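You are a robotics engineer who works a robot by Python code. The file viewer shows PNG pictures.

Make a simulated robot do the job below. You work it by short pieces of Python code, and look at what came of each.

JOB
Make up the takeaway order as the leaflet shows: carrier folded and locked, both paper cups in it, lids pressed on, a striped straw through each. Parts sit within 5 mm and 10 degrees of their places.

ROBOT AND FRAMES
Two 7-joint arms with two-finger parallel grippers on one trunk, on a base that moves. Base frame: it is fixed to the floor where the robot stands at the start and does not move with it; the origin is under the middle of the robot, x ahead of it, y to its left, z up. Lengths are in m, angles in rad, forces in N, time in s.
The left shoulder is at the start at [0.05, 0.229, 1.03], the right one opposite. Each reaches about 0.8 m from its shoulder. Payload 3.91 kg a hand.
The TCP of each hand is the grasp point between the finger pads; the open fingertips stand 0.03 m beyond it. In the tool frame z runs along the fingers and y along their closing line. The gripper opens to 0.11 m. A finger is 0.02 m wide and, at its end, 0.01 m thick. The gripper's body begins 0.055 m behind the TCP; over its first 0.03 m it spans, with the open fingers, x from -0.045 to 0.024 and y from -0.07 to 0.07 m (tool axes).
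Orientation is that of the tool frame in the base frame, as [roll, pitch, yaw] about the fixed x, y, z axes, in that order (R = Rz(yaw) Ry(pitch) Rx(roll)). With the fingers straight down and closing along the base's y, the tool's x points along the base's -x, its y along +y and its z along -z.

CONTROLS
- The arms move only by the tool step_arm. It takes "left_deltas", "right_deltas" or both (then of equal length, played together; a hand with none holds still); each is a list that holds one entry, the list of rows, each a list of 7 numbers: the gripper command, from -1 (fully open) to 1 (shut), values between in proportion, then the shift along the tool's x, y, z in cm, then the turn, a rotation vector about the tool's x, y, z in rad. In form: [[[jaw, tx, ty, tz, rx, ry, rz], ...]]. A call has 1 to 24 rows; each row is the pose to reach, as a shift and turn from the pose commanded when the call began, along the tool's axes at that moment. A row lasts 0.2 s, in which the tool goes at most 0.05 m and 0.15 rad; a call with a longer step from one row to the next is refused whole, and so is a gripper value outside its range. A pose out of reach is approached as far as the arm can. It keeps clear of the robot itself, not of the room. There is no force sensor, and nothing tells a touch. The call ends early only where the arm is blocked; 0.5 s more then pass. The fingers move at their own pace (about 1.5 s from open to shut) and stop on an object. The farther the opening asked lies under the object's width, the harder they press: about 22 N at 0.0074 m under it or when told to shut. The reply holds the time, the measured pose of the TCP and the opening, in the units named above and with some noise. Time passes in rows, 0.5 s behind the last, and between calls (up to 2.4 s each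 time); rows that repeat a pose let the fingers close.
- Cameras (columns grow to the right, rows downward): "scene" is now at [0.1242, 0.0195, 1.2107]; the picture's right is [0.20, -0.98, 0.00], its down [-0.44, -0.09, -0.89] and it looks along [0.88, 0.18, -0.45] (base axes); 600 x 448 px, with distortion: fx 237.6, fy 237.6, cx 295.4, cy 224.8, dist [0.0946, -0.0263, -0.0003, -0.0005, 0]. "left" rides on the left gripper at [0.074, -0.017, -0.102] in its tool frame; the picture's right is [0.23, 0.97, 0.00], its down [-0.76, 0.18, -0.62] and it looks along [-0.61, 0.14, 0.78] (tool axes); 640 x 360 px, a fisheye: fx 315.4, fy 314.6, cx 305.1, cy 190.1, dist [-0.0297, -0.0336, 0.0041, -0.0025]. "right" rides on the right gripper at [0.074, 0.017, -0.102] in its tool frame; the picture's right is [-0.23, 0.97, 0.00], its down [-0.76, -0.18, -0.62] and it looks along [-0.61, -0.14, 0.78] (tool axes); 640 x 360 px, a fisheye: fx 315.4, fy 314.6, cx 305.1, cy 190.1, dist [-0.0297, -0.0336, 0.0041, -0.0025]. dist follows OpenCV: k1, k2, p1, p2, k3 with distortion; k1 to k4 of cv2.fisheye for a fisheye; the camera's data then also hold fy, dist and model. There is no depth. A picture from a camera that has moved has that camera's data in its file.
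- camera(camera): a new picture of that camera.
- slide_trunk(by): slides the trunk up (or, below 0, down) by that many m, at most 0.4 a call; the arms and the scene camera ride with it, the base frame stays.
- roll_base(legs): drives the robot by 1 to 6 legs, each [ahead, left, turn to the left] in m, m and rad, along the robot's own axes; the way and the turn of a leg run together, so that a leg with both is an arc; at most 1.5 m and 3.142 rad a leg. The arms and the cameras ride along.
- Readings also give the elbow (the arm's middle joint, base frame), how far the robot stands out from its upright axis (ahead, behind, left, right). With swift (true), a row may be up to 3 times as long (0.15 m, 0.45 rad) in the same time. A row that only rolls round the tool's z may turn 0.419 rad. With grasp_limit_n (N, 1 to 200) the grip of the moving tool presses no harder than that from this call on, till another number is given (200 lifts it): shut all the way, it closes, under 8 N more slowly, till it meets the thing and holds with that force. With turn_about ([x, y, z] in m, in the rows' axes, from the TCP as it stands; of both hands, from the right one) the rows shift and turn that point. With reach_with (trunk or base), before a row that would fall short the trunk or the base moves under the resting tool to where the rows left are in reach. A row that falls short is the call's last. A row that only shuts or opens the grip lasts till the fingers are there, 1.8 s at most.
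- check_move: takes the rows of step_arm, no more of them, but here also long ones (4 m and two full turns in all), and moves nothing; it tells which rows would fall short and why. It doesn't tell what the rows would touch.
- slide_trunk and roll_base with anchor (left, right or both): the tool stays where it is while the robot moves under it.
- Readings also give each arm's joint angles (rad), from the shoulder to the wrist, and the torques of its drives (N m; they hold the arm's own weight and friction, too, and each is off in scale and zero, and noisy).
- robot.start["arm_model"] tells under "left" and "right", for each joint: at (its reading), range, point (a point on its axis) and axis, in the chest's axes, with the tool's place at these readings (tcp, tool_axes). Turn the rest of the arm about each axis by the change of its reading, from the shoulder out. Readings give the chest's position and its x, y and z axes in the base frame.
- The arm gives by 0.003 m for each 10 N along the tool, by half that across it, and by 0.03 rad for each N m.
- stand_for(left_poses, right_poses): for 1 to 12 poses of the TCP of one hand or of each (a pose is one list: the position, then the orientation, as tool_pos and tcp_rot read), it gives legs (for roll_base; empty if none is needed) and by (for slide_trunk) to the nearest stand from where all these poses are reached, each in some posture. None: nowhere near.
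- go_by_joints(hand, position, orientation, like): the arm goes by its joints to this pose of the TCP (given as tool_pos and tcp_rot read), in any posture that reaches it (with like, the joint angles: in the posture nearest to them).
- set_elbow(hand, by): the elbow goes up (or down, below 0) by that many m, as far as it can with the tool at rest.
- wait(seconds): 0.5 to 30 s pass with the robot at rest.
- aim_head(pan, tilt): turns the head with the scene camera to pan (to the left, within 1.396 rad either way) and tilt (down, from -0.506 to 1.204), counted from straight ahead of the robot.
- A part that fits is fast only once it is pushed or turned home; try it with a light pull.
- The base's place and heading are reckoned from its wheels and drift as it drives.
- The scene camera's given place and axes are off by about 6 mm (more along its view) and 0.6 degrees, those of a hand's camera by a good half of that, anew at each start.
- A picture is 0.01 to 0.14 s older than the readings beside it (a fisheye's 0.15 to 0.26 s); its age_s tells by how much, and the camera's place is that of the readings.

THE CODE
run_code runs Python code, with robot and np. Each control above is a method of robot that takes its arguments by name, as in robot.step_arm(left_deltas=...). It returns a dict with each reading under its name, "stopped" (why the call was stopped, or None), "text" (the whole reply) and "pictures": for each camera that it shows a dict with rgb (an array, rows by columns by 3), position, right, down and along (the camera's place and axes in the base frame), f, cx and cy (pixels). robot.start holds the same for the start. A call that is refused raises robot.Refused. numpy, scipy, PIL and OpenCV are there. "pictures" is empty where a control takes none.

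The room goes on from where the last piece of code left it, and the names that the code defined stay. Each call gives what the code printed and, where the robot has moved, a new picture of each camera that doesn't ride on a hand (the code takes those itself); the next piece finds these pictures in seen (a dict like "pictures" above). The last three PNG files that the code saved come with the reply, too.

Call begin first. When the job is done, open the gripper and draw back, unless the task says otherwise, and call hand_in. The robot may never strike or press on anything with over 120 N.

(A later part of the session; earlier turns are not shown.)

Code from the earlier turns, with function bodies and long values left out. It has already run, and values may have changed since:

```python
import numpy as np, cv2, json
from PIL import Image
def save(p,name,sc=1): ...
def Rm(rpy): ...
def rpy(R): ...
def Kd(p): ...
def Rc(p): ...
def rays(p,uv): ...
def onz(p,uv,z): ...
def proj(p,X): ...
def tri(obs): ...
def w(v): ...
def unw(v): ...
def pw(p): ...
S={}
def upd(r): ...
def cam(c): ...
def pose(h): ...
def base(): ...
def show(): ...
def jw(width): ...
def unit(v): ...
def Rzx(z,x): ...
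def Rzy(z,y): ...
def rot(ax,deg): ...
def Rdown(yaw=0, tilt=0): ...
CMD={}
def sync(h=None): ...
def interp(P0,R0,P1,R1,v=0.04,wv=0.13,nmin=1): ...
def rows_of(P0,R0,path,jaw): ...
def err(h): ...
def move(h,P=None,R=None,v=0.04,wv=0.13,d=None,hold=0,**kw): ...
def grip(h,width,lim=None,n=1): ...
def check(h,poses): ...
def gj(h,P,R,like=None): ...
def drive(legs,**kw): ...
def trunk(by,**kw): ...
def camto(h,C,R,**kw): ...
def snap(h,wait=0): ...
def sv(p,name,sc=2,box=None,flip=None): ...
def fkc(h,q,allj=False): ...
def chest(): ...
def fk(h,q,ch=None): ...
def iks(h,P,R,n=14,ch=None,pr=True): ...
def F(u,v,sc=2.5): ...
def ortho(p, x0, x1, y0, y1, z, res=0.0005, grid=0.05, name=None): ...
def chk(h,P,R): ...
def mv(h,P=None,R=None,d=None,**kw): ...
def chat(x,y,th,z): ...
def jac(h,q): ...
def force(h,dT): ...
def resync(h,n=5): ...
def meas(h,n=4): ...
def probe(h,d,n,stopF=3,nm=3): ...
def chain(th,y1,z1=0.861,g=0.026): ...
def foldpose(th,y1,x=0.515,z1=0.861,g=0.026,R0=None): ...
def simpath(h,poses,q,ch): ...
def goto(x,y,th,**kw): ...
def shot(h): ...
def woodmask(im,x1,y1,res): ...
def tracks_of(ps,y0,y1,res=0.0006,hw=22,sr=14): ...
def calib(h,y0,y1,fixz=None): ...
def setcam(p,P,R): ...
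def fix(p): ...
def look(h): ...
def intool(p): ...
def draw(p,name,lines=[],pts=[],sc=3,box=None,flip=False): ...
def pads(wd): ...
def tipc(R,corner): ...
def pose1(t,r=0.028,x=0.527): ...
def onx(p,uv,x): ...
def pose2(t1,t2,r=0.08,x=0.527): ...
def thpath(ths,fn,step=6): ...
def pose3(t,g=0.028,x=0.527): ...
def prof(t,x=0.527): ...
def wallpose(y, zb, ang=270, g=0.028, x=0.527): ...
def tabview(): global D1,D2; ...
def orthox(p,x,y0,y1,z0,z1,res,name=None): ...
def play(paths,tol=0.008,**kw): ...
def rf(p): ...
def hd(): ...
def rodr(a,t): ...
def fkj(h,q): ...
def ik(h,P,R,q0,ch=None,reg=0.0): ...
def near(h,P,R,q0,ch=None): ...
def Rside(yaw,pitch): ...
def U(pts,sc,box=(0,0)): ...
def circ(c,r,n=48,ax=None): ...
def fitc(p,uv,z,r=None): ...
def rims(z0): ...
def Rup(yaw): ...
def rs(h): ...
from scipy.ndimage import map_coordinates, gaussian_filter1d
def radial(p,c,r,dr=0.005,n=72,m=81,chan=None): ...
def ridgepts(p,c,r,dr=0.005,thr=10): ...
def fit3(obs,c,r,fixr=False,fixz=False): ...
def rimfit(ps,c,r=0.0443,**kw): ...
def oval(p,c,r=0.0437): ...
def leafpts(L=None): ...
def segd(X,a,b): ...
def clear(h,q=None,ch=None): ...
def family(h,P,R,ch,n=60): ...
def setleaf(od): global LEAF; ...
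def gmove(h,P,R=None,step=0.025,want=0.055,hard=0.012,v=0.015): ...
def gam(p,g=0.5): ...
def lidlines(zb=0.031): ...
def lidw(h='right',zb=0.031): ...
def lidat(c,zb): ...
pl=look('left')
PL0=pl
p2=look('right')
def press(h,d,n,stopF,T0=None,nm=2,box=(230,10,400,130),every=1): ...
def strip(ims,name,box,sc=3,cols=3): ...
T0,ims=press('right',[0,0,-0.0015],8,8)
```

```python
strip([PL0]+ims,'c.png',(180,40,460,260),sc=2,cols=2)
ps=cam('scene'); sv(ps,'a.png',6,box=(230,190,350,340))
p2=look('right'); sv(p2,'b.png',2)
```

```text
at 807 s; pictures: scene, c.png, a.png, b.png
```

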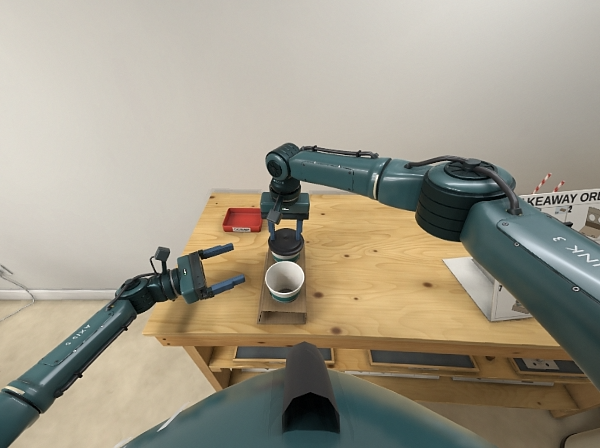

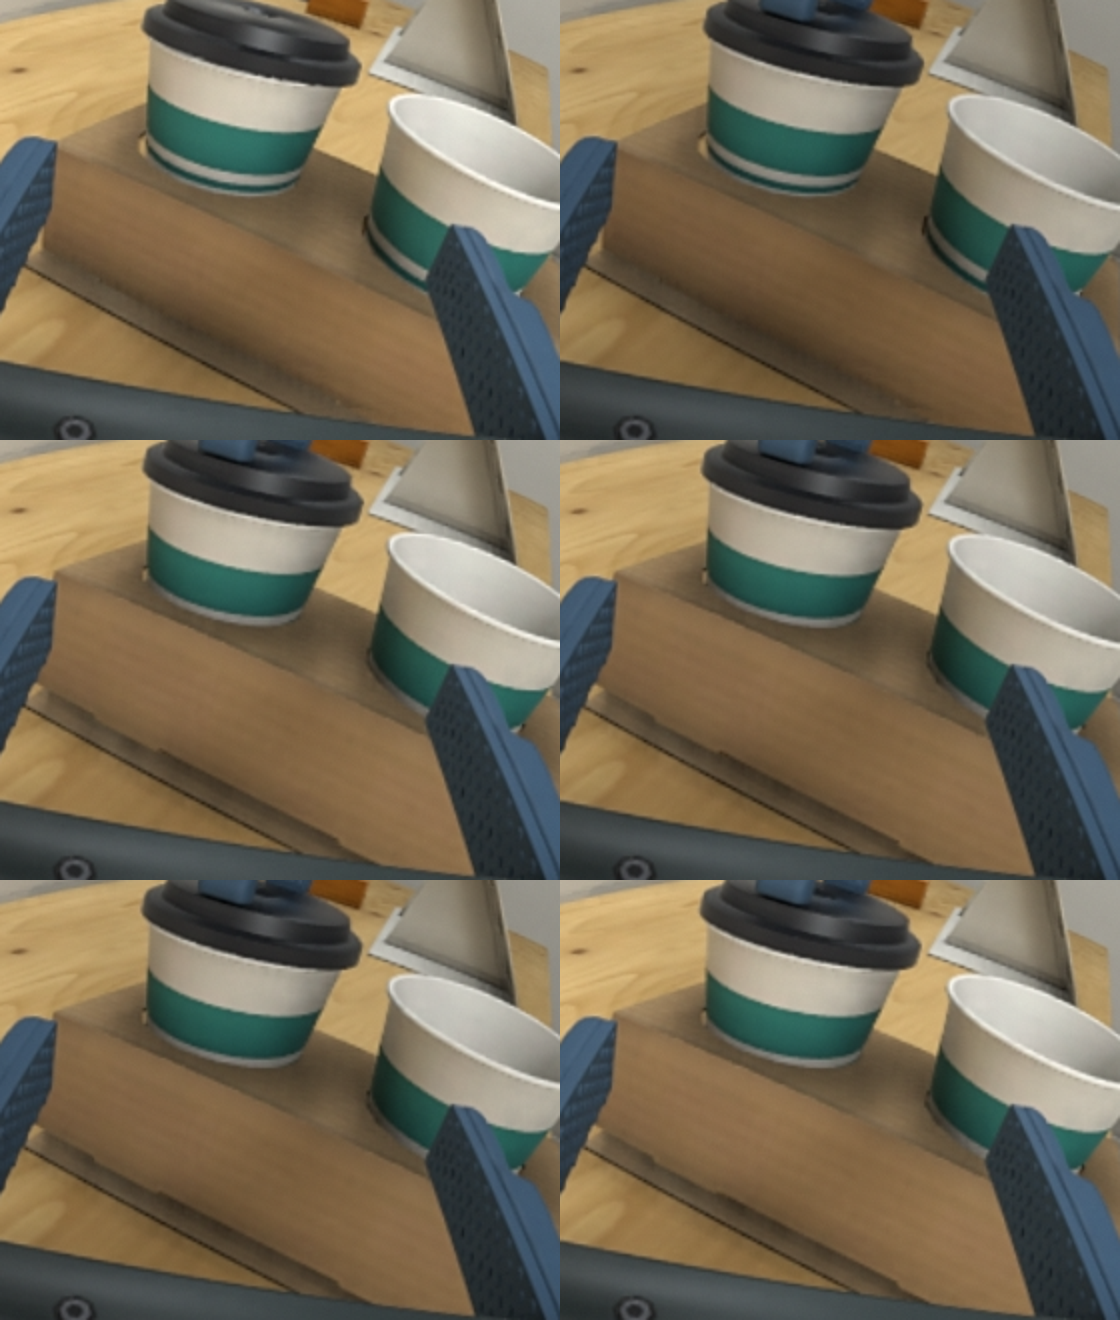

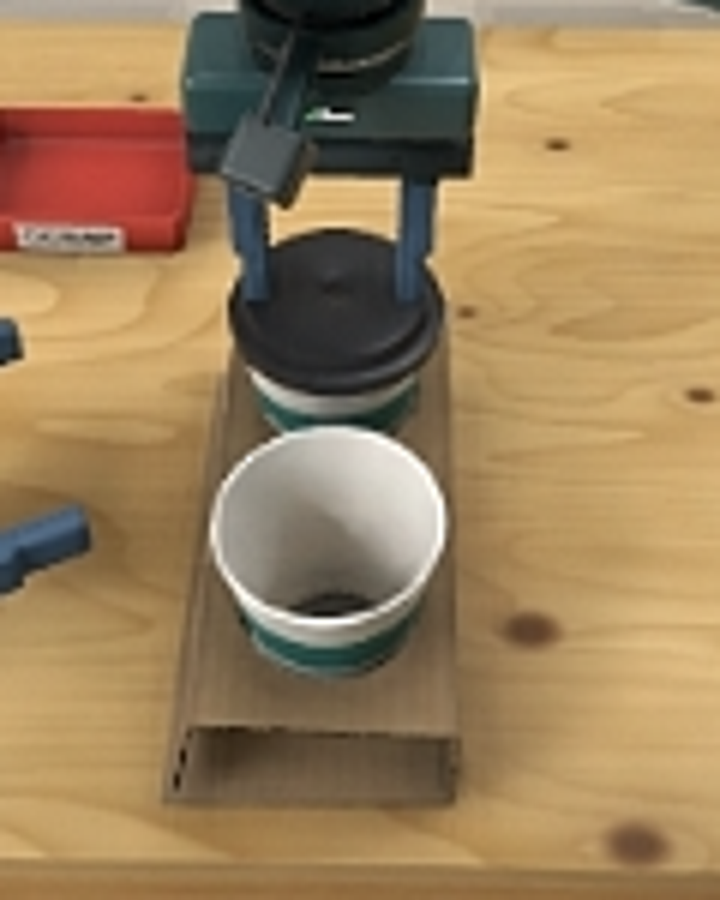

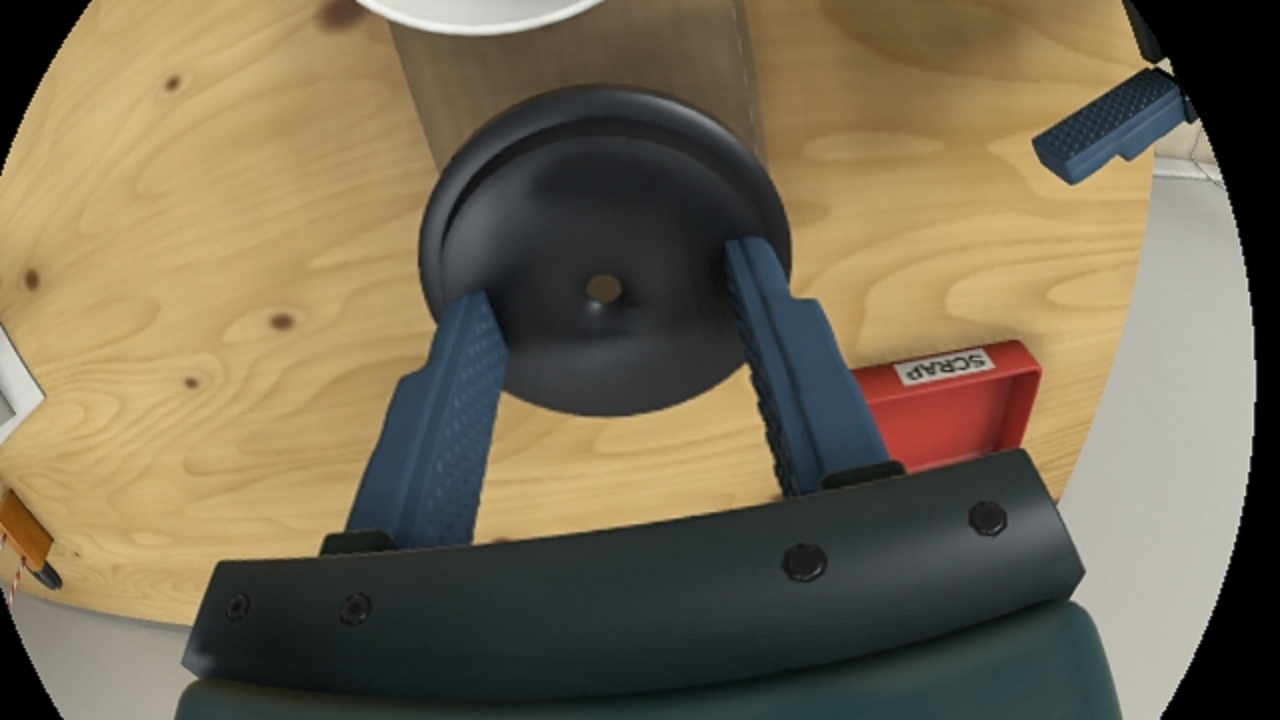

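```python
move('right',[0.7712,0.1368,1.04],v=0.004,tol=0.02)
upd(robot.wait(seconds=0.5))
pl=look('left'); sv(pl,'d.png',4,box=(170,10,470,260))
import linecache
ks=[k for k in linecache.cache if k.startswith('code') or 'code' in k[:8]]
print(len(ks),ks[:3],ks[-3:])
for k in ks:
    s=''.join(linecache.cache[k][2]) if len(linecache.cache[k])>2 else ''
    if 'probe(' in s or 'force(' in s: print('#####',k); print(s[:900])
```

```text
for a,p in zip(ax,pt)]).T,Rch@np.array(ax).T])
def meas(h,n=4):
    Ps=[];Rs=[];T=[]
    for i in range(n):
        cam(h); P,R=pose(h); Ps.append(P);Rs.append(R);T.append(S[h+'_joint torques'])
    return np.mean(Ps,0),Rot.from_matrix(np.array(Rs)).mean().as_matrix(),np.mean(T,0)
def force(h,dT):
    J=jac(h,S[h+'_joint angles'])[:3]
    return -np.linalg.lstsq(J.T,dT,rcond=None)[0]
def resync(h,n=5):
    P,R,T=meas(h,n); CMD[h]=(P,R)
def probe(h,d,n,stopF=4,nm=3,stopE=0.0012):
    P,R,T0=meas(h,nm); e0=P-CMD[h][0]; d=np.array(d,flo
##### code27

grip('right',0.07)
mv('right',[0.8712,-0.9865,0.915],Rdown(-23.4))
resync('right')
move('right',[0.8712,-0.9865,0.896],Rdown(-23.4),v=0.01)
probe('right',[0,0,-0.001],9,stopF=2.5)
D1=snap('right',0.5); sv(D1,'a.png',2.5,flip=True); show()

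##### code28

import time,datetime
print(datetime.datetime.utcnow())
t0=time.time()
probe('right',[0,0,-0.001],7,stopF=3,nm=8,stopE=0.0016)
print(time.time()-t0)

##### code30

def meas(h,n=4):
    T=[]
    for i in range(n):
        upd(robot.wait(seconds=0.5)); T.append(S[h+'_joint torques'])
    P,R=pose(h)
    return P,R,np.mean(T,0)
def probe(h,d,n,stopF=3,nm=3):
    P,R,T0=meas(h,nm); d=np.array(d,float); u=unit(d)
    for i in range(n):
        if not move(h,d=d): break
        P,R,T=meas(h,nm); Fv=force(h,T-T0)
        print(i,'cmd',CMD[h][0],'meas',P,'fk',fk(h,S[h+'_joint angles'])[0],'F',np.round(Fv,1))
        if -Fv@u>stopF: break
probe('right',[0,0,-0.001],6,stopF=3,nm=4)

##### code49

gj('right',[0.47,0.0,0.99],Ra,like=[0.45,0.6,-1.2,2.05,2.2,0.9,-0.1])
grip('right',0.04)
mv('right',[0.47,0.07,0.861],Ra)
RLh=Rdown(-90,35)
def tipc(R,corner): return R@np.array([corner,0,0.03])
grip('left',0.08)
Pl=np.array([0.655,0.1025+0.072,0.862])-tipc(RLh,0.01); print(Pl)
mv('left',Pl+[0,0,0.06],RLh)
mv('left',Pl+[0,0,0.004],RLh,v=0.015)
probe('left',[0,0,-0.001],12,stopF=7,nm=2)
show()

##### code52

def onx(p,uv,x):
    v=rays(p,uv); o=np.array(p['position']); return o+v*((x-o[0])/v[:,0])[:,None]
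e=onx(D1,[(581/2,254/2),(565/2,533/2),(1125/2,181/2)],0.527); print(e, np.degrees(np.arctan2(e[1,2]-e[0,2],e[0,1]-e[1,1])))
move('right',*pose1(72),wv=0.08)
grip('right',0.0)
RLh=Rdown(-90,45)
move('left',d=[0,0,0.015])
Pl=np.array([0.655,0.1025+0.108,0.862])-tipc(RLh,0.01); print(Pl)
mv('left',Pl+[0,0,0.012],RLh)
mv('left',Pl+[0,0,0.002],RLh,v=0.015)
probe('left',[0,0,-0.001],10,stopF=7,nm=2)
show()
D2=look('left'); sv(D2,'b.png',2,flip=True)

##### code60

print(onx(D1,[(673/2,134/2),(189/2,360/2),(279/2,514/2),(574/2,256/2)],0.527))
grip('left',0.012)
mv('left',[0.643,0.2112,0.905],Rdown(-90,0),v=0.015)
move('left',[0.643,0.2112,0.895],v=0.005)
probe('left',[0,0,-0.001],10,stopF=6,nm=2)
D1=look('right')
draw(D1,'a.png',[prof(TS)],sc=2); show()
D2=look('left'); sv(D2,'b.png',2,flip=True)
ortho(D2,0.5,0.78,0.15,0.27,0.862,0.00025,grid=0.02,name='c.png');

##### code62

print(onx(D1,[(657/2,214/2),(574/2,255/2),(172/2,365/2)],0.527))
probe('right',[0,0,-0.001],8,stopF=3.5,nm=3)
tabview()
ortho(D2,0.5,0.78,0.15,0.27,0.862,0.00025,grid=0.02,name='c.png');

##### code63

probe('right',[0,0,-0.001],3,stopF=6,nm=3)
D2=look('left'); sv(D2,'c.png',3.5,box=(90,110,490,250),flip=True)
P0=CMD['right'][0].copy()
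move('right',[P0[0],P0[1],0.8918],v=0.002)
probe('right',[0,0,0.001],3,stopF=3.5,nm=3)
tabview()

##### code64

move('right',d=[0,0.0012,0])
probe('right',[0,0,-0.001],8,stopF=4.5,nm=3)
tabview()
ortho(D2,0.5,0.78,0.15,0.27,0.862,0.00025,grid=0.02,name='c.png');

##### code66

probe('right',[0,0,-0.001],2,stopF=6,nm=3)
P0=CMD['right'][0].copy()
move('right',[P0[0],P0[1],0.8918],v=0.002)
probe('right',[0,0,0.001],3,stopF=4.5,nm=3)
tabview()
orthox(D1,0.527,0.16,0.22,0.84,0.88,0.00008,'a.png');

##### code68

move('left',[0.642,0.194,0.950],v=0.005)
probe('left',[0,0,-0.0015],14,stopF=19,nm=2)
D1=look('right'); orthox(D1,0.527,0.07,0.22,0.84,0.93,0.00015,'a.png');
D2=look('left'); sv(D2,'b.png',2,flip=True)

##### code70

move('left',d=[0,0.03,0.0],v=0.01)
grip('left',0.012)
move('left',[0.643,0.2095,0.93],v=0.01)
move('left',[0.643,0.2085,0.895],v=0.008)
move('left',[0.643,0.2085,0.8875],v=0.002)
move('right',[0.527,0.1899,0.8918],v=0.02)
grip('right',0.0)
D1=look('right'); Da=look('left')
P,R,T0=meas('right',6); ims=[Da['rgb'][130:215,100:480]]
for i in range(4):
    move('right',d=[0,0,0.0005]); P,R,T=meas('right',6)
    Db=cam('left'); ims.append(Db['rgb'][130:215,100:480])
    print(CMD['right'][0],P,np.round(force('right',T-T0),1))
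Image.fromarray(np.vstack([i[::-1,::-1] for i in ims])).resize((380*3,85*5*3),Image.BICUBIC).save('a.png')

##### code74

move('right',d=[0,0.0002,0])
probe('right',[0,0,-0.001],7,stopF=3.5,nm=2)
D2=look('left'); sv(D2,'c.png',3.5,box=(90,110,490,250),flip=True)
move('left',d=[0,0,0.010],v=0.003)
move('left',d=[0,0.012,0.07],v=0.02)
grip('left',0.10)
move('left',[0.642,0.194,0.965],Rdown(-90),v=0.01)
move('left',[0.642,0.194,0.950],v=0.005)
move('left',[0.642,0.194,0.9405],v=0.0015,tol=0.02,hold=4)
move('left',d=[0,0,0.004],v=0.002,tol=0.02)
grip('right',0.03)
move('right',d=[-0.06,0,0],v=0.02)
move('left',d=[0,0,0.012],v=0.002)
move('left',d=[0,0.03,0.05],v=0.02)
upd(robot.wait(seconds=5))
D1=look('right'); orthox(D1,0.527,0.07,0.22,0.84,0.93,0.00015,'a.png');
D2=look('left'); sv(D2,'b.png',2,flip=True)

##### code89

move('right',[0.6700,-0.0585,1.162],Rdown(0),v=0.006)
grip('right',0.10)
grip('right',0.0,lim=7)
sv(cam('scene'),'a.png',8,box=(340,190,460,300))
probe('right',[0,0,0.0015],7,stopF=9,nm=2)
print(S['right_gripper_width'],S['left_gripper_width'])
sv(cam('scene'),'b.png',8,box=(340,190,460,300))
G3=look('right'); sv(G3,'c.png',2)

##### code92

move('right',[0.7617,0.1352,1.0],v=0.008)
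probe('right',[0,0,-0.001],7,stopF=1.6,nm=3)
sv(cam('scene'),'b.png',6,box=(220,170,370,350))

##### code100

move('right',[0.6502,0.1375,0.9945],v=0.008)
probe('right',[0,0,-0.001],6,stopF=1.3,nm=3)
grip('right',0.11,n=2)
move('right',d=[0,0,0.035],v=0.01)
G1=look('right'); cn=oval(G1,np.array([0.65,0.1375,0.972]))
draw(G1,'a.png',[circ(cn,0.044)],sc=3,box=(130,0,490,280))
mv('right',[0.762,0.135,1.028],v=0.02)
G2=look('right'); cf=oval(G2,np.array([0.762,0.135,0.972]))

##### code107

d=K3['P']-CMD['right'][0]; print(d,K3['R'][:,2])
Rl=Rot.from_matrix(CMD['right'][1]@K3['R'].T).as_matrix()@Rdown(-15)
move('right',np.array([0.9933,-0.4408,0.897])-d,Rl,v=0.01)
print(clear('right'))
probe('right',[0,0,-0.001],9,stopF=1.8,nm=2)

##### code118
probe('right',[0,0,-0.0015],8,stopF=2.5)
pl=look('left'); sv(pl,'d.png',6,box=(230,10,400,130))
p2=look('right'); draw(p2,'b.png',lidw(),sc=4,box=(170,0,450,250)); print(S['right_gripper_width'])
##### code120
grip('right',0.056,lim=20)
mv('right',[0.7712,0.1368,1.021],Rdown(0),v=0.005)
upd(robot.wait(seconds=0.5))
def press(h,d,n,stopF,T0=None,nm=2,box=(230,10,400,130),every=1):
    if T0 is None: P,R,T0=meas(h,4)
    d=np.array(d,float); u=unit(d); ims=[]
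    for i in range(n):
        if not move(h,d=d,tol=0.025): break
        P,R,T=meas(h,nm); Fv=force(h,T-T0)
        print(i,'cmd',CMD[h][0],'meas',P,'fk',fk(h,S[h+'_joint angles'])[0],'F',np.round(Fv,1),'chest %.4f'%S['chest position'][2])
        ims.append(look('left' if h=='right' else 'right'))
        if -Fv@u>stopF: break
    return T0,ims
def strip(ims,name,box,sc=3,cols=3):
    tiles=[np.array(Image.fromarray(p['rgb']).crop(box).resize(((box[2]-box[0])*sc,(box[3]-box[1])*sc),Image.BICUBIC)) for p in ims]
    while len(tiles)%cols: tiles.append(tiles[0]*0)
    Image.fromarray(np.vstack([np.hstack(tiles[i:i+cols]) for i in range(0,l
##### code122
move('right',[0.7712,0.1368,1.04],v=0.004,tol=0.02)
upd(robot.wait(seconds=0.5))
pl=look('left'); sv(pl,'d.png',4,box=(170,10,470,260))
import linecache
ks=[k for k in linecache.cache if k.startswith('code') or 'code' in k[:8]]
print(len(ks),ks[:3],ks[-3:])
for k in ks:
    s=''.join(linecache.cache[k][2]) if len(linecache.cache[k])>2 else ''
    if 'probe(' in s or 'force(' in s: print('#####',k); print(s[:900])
at 810 s; pictures: scene, d.png
```

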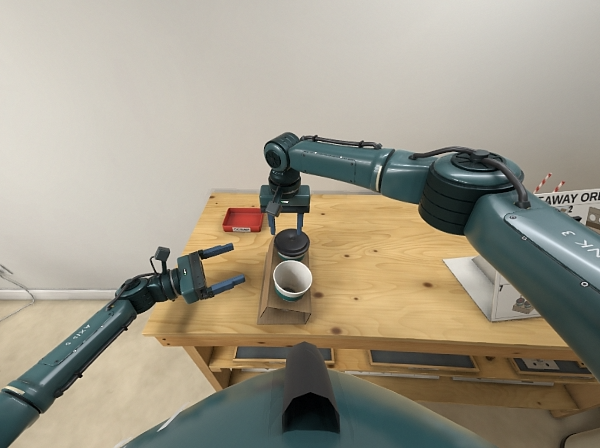

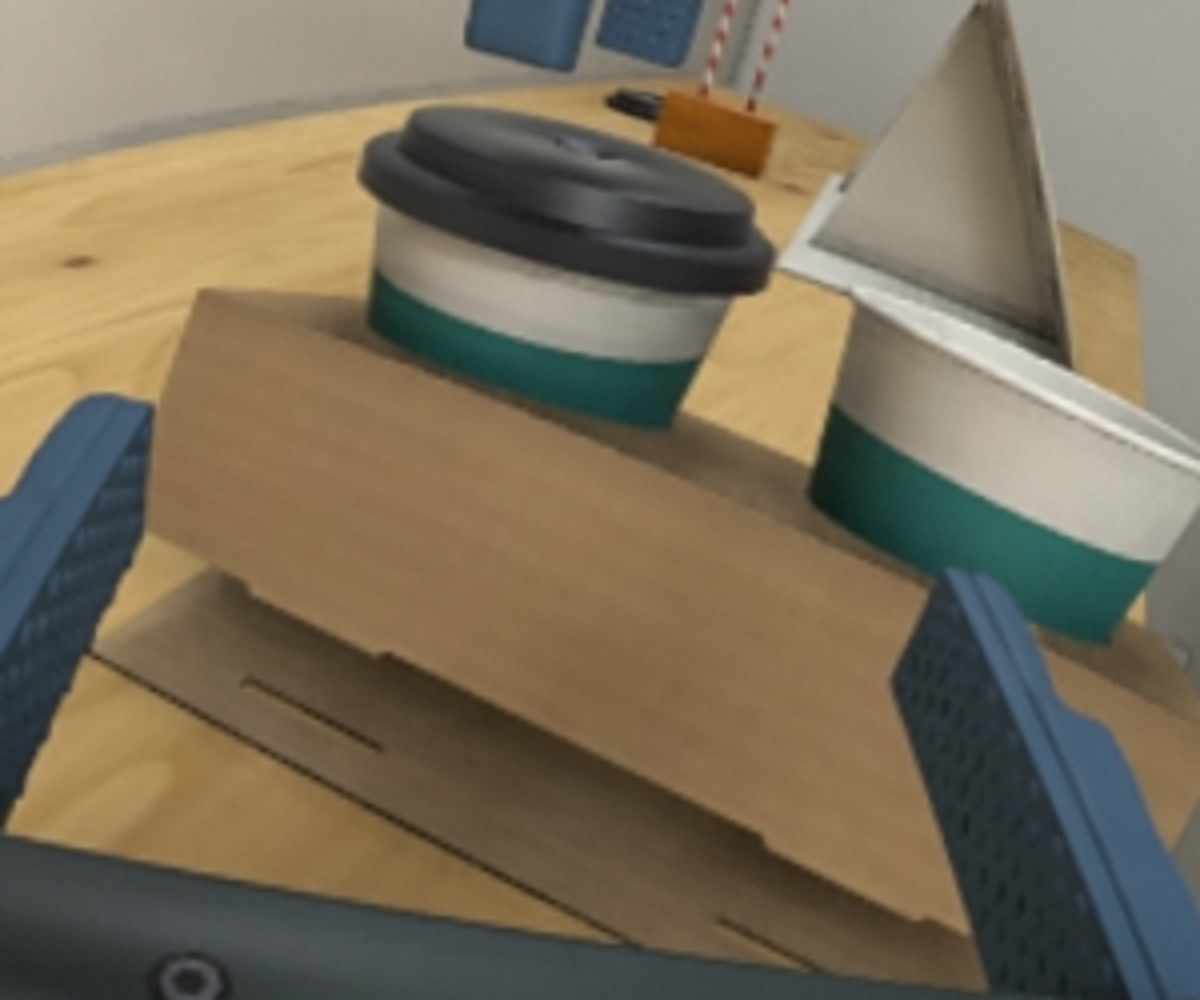

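```python
ps=cam('scene'); sv(ps,'a.png',7,box=(230,200,350,340))
p2=look('right'); sv(p2,'b.png',2)
pl2=look('left'); sv(pl2,'d.png',2)
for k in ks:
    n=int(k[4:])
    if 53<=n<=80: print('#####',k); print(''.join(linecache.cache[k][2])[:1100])
```

```text
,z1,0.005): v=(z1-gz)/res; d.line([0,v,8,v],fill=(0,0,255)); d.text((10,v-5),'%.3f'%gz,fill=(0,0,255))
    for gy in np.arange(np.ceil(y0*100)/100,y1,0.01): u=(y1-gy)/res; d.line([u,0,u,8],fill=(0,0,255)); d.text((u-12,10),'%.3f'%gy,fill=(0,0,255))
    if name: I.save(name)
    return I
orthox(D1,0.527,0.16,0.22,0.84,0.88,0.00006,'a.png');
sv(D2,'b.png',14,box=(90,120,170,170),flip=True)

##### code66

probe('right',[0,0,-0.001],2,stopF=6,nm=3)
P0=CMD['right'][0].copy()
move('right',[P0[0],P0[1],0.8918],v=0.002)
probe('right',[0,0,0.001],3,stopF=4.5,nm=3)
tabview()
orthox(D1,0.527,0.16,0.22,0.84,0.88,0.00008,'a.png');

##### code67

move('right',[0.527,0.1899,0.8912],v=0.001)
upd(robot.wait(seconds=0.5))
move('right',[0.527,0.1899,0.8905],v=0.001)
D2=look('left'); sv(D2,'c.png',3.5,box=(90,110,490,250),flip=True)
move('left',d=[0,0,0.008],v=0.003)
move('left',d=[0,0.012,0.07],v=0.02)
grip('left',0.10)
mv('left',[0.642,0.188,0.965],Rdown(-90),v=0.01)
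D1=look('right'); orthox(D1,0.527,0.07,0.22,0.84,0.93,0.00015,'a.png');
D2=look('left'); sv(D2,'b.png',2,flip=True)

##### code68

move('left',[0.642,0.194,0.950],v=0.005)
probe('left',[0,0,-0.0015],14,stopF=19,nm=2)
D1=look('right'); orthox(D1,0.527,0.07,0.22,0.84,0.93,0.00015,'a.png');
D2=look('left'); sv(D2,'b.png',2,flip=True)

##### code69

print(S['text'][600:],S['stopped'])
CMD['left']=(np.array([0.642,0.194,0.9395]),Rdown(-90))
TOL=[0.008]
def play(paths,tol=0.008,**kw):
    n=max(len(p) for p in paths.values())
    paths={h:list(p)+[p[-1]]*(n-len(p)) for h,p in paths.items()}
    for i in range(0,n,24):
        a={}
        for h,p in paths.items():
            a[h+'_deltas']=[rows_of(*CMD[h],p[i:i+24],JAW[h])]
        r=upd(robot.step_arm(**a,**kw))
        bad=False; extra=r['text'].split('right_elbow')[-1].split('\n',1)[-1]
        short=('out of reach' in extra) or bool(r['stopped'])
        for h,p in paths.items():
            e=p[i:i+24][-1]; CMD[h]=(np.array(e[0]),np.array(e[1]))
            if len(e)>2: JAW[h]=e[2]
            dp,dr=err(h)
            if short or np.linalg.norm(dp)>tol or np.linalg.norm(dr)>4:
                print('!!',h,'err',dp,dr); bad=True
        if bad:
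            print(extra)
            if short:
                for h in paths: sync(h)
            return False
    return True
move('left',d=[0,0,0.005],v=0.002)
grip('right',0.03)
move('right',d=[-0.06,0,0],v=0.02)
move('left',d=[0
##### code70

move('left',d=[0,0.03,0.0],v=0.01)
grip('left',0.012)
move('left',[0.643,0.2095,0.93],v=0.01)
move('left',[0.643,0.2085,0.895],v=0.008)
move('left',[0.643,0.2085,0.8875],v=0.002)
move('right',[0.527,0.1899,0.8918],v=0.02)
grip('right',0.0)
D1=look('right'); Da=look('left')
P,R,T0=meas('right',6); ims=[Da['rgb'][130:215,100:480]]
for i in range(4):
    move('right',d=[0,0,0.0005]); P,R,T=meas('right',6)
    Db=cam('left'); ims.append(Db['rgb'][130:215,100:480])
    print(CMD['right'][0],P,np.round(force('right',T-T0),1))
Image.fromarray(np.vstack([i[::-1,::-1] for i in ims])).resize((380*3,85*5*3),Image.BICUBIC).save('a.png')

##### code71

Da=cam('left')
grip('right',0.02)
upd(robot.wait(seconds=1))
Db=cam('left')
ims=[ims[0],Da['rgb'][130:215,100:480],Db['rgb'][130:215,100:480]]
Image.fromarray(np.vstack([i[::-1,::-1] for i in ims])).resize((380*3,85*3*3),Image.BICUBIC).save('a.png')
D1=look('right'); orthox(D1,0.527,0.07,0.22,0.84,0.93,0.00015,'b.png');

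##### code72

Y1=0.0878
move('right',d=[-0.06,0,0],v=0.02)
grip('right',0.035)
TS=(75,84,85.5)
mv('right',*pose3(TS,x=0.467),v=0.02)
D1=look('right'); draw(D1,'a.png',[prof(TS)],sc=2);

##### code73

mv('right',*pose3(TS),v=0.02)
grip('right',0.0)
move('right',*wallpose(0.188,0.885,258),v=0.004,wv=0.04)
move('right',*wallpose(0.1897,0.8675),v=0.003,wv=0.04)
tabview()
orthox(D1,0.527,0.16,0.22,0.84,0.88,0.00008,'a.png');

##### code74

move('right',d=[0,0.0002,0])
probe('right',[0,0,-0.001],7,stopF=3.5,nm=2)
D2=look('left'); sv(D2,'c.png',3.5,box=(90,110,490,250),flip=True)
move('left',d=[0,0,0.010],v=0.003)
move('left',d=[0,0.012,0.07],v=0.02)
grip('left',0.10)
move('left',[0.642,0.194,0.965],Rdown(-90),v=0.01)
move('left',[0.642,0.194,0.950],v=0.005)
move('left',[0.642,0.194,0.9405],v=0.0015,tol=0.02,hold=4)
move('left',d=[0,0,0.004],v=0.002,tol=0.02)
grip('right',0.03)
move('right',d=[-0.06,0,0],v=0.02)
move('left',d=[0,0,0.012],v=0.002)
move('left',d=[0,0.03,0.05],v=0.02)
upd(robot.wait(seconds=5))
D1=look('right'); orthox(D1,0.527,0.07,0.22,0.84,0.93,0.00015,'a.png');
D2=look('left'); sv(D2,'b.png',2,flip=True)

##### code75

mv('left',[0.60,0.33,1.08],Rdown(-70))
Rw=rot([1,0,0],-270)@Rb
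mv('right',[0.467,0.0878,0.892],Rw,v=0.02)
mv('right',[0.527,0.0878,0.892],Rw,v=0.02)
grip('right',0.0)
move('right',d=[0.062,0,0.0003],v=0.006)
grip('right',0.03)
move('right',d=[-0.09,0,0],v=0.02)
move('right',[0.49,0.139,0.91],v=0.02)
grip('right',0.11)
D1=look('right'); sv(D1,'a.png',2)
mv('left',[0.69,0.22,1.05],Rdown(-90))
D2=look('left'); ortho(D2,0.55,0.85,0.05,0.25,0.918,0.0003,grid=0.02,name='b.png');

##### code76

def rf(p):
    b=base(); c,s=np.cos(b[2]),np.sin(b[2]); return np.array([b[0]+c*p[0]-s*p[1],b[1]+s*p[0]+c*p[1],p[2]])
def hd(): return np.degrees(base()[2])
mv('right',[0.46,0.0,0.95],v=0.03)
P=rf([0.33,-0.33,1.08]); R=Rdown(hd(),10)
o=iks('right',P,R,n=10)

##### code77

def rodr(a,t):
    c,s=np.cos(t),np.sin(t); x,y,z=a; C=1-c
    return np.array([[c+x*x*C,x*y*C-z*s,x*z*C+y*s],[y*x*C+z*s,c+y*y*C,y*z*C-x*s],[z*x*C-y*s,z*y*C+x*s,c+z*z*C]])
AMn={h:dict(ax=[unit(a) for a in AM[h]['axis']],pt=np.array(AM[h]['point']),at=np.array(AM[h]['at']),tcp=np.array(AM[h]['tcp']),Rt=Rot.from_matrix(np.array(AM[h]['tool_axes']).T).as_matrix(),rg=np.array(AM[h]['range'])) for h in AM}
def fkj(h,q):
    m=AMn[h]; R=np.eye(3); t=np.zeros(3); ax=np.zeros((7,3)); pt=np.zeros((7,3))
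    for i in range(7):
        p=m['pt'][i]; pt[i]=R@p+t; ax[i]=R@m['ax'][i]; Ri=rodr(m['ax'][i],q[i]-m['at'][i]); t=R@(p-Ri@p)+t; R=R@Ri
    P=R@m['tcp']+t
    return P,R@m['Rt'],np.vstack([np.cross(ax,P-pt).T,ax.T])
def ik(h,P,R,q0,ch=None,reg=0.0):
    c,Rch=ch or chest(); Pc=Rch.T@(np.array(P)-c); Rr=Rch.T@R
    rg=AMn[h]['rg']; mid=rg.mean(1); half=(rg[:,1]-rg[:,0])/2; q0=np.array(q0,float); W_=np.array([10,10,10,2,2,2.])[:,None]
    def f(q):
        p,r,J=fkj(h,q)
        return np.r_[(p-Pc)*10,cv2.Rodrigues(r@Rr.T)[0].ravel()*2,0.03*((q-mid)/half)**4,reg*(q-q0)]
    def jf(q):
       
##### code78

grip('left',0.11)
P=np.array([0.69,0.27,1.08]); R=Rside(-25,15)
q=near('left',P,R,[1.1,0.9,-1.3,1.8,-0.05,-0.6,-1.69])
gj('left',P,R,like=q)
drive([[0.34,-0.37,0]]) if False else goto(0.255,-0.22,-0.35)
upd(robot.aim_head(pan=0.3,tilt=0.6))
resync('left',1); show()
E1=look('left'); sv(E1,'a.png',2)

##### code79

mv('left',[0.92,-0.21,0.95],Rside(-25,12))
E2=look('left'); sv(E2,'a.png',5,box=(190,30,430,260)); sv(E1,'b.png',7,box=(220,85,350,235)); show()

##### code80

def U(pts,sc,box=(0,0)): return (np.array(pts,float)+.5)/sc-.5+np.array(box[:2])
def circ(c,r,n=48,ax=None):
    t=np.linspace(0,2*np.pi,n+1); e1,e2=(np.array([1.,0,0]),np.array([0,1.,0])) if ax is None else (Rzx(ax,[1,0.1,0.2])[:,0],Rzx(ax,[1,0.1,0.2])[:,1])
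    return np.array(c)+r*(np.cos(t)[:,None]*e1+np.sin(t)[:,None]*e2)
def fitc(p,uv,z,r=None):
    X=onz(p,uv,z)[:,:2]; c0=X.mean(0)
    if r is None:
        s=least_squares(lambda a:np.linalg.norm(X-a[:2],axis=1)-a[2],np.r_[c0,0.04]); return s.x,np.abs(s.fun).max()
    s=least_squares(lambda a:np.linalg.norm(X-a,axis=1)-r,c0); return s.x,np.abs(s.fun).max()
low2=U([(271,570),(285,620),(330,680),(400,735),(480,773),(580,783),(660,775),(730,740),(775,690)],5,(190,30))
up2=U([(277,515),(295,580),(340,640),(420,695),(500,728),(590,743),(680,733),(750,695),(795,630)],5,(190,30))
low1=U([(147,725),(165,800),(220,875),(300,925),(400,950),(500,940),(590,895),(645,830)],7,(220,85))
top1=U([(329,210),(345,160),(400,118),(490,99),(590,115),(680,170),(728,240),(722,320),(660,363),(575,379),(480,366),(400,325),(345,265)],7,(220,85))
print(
at 811 s; pictures: scene, a.png, b.png, d.png
```

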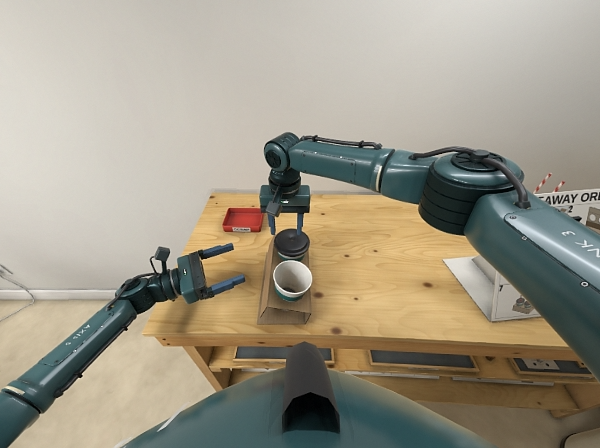

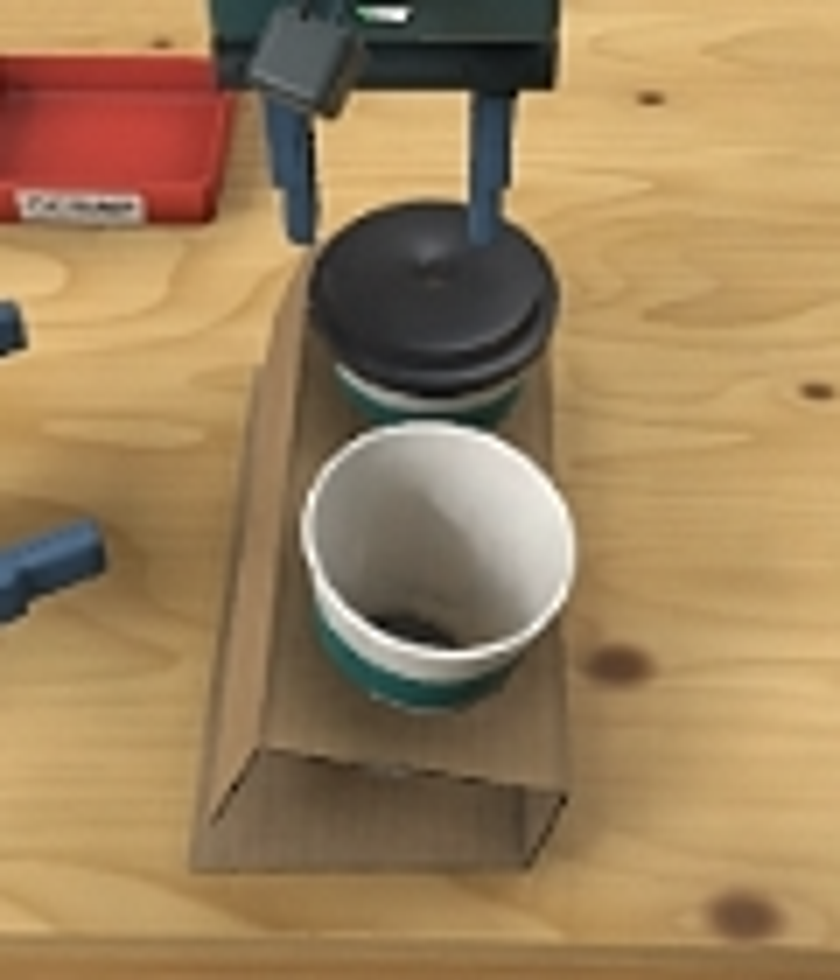

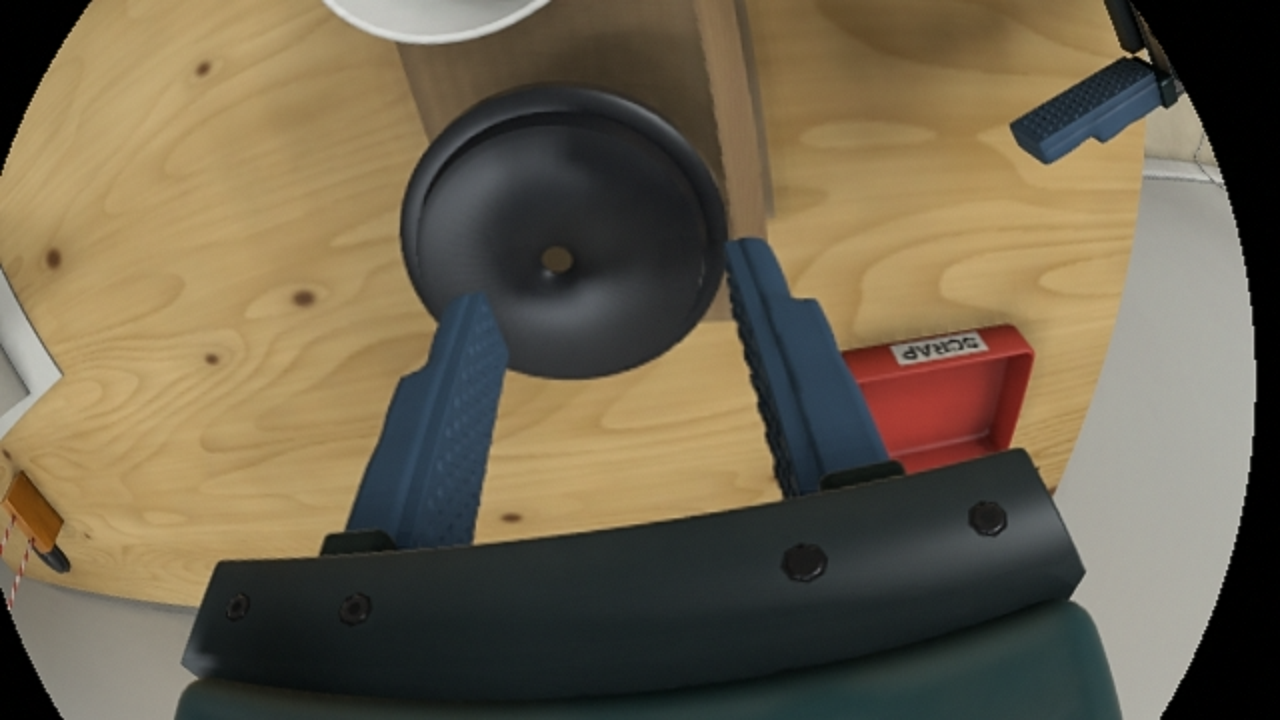

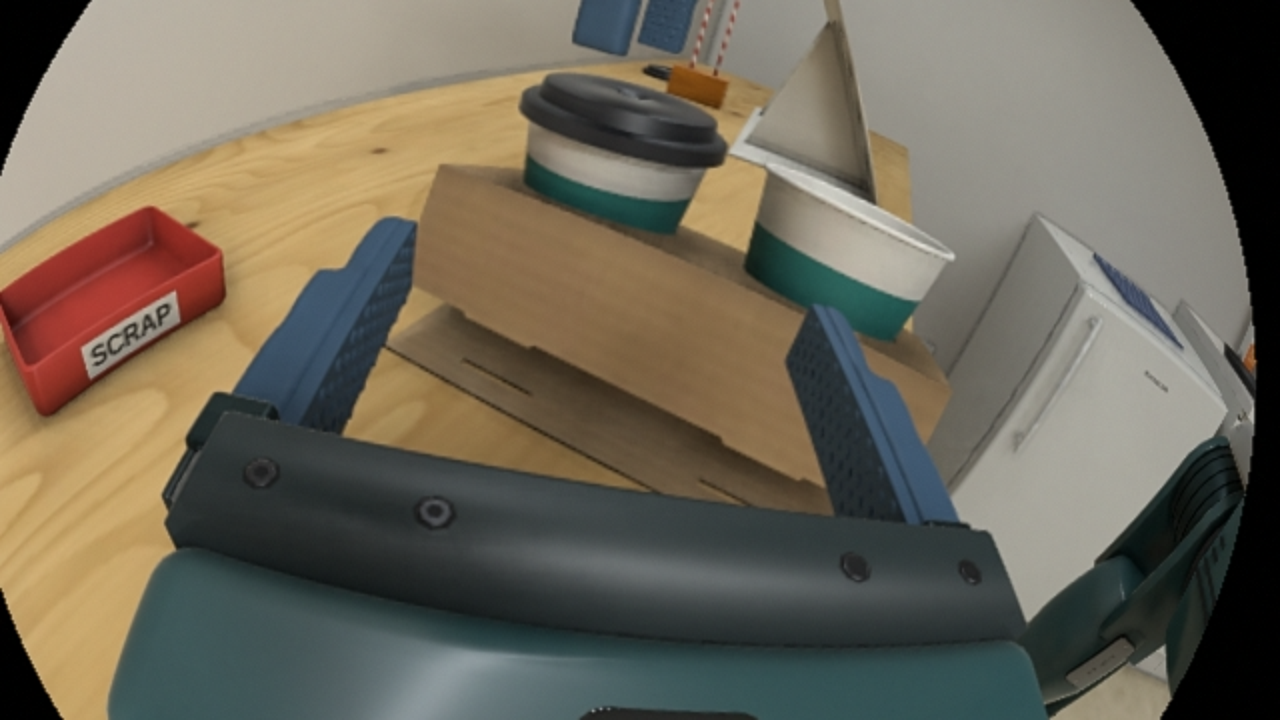

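```python
def edgeprof(p,u,v0,v1):
    g=p['rgb'].astype(float).sum(2); vs=np.linspace(v0,v1,200); s=map_coordinates(g,[vs,np.full(200,u)],order=3); return vs[s.argmin()]
for nm,p in [('PL0',PL0)]+[(str(i),q) for i,q in enumerate(ims)]+[('open',pl),('open2',pl2)]:
    print(nm,[round(edgeprof(p,u,174+(u-193)*0.54-4,174+(u-193)*0.54+5),2) for u in (205,225,250,275,300,315)], p['P'])
strip([PL0,ims[0],ims[1],pl2],'c.png',(185,150,345,255),sc=4,cols=2)
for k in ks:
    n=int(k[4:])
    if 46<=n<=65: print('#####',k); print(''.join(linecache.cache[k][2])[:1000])
```

```text
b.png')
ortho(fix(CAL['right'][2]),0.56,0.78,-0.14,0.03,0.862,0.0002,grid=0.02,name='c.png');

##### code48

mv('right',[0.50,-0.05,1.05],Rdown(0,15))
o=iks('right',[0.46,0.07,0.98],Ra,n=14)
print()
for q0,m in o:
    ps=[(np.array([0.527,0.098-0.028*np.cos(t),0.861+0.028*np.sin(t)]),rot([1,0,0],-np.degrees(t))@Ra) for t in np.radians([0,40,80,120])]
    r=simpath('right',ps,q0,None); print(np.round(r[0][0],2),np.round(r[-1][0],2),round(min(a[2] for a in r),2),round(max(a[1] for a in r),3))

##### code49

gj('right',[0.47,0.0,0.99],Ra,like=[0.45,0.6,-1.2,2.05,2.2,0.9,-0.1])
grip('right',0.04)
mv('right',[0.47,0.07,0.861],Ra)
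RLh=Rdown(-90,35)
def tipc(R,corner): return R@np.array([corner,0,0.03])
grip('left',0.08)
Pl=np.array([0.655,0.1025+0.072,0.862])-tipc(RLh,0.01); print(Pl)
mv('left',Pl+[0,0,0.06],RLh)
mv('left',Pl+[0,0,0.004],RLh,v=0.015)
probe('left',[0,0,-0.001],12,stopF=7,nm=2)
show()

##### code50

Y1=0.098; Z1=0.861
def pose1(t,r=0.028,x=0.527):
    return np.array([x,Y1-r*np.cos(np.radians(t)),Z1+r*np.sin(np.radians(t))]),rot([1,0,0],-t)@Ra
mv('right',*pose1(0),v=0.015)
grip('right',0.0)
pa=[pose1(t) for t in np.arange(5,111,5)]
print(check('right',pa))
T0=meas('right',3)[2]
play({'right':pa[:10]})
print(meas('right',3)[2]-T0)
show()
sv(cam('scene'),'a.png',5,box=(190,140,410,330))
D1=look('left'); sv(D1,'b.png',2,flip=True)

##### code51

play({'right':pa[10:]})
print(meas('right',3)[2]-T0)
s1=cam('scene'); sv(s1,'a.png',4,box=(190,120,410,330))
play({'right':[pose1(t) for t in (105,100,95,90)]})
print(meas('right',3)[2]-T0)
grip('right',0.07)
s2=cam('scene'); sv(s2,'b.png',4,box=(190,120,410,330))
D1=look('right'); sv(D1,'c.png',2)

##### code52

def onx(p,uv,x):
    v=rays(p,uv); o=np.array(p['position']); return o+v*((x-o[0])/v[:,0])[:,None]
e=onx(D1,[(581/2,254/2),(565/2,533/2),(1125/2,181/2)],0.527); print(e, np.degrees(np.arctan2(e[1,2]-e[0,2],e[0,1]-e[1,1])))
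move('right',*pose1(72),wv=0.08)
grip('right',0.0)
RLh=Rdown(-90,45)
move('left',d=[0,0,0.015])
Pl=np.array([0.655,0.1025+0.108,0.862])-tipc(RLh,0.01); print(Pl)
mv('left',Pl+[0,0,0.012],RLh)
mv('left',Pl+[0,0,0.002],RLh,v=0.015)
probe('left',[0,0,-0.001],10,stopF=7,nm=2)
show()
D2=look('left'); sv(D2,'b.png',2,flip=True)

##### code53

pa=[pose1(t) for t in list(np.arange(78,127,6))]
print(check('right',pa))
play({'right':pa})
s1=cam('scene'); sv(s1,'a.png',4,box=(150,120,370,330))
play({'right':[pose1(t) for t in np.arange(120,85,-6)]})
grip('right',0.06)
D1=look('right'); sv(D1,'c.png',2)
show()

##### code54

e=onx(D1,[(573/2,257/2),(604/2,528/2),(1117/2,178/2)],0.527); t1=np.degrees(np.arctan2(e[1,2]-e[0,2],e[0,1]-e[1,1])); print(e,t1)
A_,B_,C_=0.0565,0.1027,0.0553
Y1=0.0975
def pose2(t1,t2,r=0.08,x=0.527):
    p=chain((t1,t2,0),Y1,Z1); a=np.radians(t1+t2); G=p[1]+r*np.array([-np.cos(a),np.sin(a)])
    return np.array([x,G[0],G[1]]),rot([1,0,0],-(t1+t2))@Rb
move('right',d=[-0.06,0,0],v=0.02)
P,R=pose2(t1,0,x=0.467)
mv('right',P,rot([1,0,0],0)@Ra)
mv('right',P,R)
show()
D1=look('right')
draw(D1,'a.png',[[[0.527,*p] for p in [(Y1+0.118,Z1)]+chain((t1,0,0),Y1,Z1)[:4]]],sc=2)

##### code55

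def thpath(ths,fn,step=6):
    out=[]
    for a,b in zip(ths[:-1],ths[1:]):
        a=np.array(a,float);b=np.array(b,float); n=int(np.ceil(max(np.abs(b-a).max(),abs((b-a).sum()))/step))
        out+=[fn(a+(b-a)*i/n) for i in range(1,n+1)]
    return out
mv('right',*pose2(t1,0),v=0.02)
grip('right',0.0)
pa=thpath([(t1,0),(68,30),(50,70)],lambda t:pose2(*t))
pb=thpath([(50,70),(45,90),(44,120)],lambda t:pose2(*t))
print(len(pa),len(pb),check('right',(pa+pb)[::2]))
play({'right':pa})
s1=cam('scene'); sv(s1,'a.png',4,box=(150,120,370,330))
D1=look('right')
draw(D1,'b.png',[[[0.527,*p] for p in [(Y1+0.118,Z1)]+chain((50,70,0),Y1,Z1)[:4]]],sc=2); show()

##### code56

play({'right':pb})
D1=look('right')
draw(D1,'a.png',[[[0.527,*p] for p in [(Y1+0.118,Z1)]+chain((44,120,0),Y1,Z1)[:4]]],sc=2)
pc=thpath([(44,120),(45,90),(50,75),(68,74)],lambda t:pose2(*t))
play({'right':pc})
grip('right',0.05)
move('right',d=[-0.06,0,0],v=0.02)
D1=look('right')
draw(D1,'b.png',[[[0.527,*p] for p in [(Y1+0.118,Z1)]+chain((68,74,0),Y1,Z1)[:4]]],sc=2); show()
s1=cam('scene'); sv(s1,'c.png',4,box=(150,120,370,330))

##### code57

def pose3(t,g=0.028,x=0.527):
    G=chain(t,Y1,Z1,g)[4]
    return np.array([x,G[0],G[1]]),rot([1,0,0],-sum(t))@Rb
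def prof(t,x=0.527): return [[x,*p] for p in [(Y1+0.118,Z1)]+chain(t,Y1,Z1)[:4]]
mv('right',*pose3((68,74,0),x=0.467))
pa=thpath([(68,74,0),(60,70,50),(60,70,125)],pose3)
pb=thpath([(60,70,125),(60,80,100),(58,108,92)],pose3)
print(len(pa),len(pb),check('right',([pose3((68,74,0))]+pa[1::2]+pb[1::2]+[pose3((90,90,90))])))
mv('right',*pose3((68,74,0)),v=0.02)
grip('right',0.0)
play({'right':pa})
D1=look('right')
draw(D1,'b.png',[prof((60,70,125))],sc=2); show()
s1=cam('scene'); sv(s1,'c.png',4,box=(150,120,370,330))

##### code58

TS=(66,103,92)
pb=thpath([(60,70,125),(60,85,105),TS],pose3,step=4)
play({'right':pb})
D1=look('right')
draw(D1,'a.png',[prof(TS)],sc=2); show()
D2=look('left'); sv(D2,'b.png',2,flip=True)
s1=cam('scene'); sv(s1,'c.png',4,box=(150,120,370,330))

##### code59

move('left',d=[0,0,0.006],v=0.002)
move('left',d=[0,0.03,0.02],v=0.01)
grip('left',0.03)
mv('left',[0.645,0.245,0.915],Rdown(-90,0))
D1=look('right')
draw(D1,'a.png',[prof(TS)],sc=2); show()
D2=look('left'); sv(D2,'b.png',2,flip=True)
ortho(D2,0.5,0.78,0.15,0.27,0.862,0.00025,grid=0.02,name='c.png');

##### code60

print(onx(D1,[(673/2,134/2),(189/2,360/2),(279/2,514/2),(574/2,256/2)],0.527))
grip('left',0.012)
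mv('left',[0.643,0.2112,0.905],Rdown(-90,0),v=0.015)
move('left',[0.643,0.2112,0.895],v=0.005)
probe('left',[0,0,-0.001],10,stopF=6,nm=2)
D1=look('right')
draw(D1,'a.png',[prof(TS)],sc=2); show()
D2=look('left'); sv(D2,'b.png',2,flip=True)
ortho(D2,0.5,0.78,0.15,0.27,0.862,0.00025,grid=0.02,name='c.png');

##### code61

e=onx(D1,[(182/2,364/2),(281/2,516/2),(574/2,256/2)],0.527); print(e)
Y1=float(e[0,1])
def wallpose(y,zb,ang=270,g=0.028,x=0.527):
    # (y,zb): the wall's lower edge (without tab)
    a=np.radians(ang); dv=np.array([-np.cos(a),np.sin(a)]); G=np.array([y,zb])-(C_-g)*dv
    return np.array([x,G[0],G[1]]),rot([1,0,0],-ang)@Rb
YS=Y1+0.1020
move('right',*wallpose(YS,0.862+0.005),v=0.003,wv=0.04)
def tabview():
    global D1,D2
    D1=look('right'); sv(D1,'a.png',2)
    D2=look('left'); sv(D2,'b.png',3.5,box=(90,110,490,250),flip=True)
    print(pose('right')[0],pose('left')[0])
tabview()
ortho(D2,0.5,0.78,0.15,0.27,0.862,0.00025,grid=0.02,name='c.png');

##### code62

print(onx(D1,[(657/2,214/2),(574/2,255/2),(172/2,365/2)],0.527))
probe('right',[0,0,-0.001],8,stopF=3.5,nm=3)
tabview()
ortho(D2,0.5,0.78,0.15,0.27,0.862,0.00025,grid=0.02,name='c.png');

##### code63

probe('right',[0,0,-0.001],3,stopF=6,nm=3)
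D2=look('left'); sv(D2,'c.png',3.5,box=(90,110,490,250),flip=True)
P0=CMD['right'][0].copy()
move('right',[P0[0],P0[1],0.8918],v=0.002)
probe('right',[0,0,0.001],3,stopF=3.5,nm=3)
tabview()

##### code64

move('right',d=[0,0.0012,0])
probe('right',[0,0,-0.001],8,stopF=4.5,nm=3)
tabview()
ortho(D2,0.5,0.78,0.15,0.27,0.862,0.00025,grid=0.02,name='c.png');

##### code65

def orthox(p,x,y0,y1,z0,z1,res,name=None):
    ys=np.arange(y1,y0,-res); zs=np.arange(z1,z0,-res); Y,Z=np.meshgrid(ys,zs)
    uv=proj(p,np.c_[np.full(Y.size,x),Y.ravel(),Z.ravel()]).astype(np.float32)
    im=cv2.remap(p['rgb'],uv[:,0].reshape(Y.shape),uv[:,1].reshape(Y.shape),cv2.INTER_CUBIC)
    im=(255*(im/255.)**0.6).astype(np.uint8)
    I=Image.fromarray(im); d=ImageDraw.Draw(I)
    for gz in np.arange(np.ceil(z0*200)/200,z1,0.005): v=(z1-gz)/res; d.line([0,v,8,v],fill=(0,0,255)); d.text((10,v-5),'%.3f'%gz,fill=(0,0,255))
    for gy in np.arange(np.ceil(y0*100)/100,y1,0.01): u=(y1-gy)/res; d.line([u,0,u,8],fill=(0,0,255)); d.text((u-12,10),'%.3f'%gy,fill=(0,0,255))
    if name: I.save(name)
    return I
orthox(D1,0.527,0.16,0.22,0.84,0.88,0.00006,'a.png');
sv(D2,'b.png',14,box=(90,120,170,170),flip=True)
at 811 s; pictures: c.png
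```

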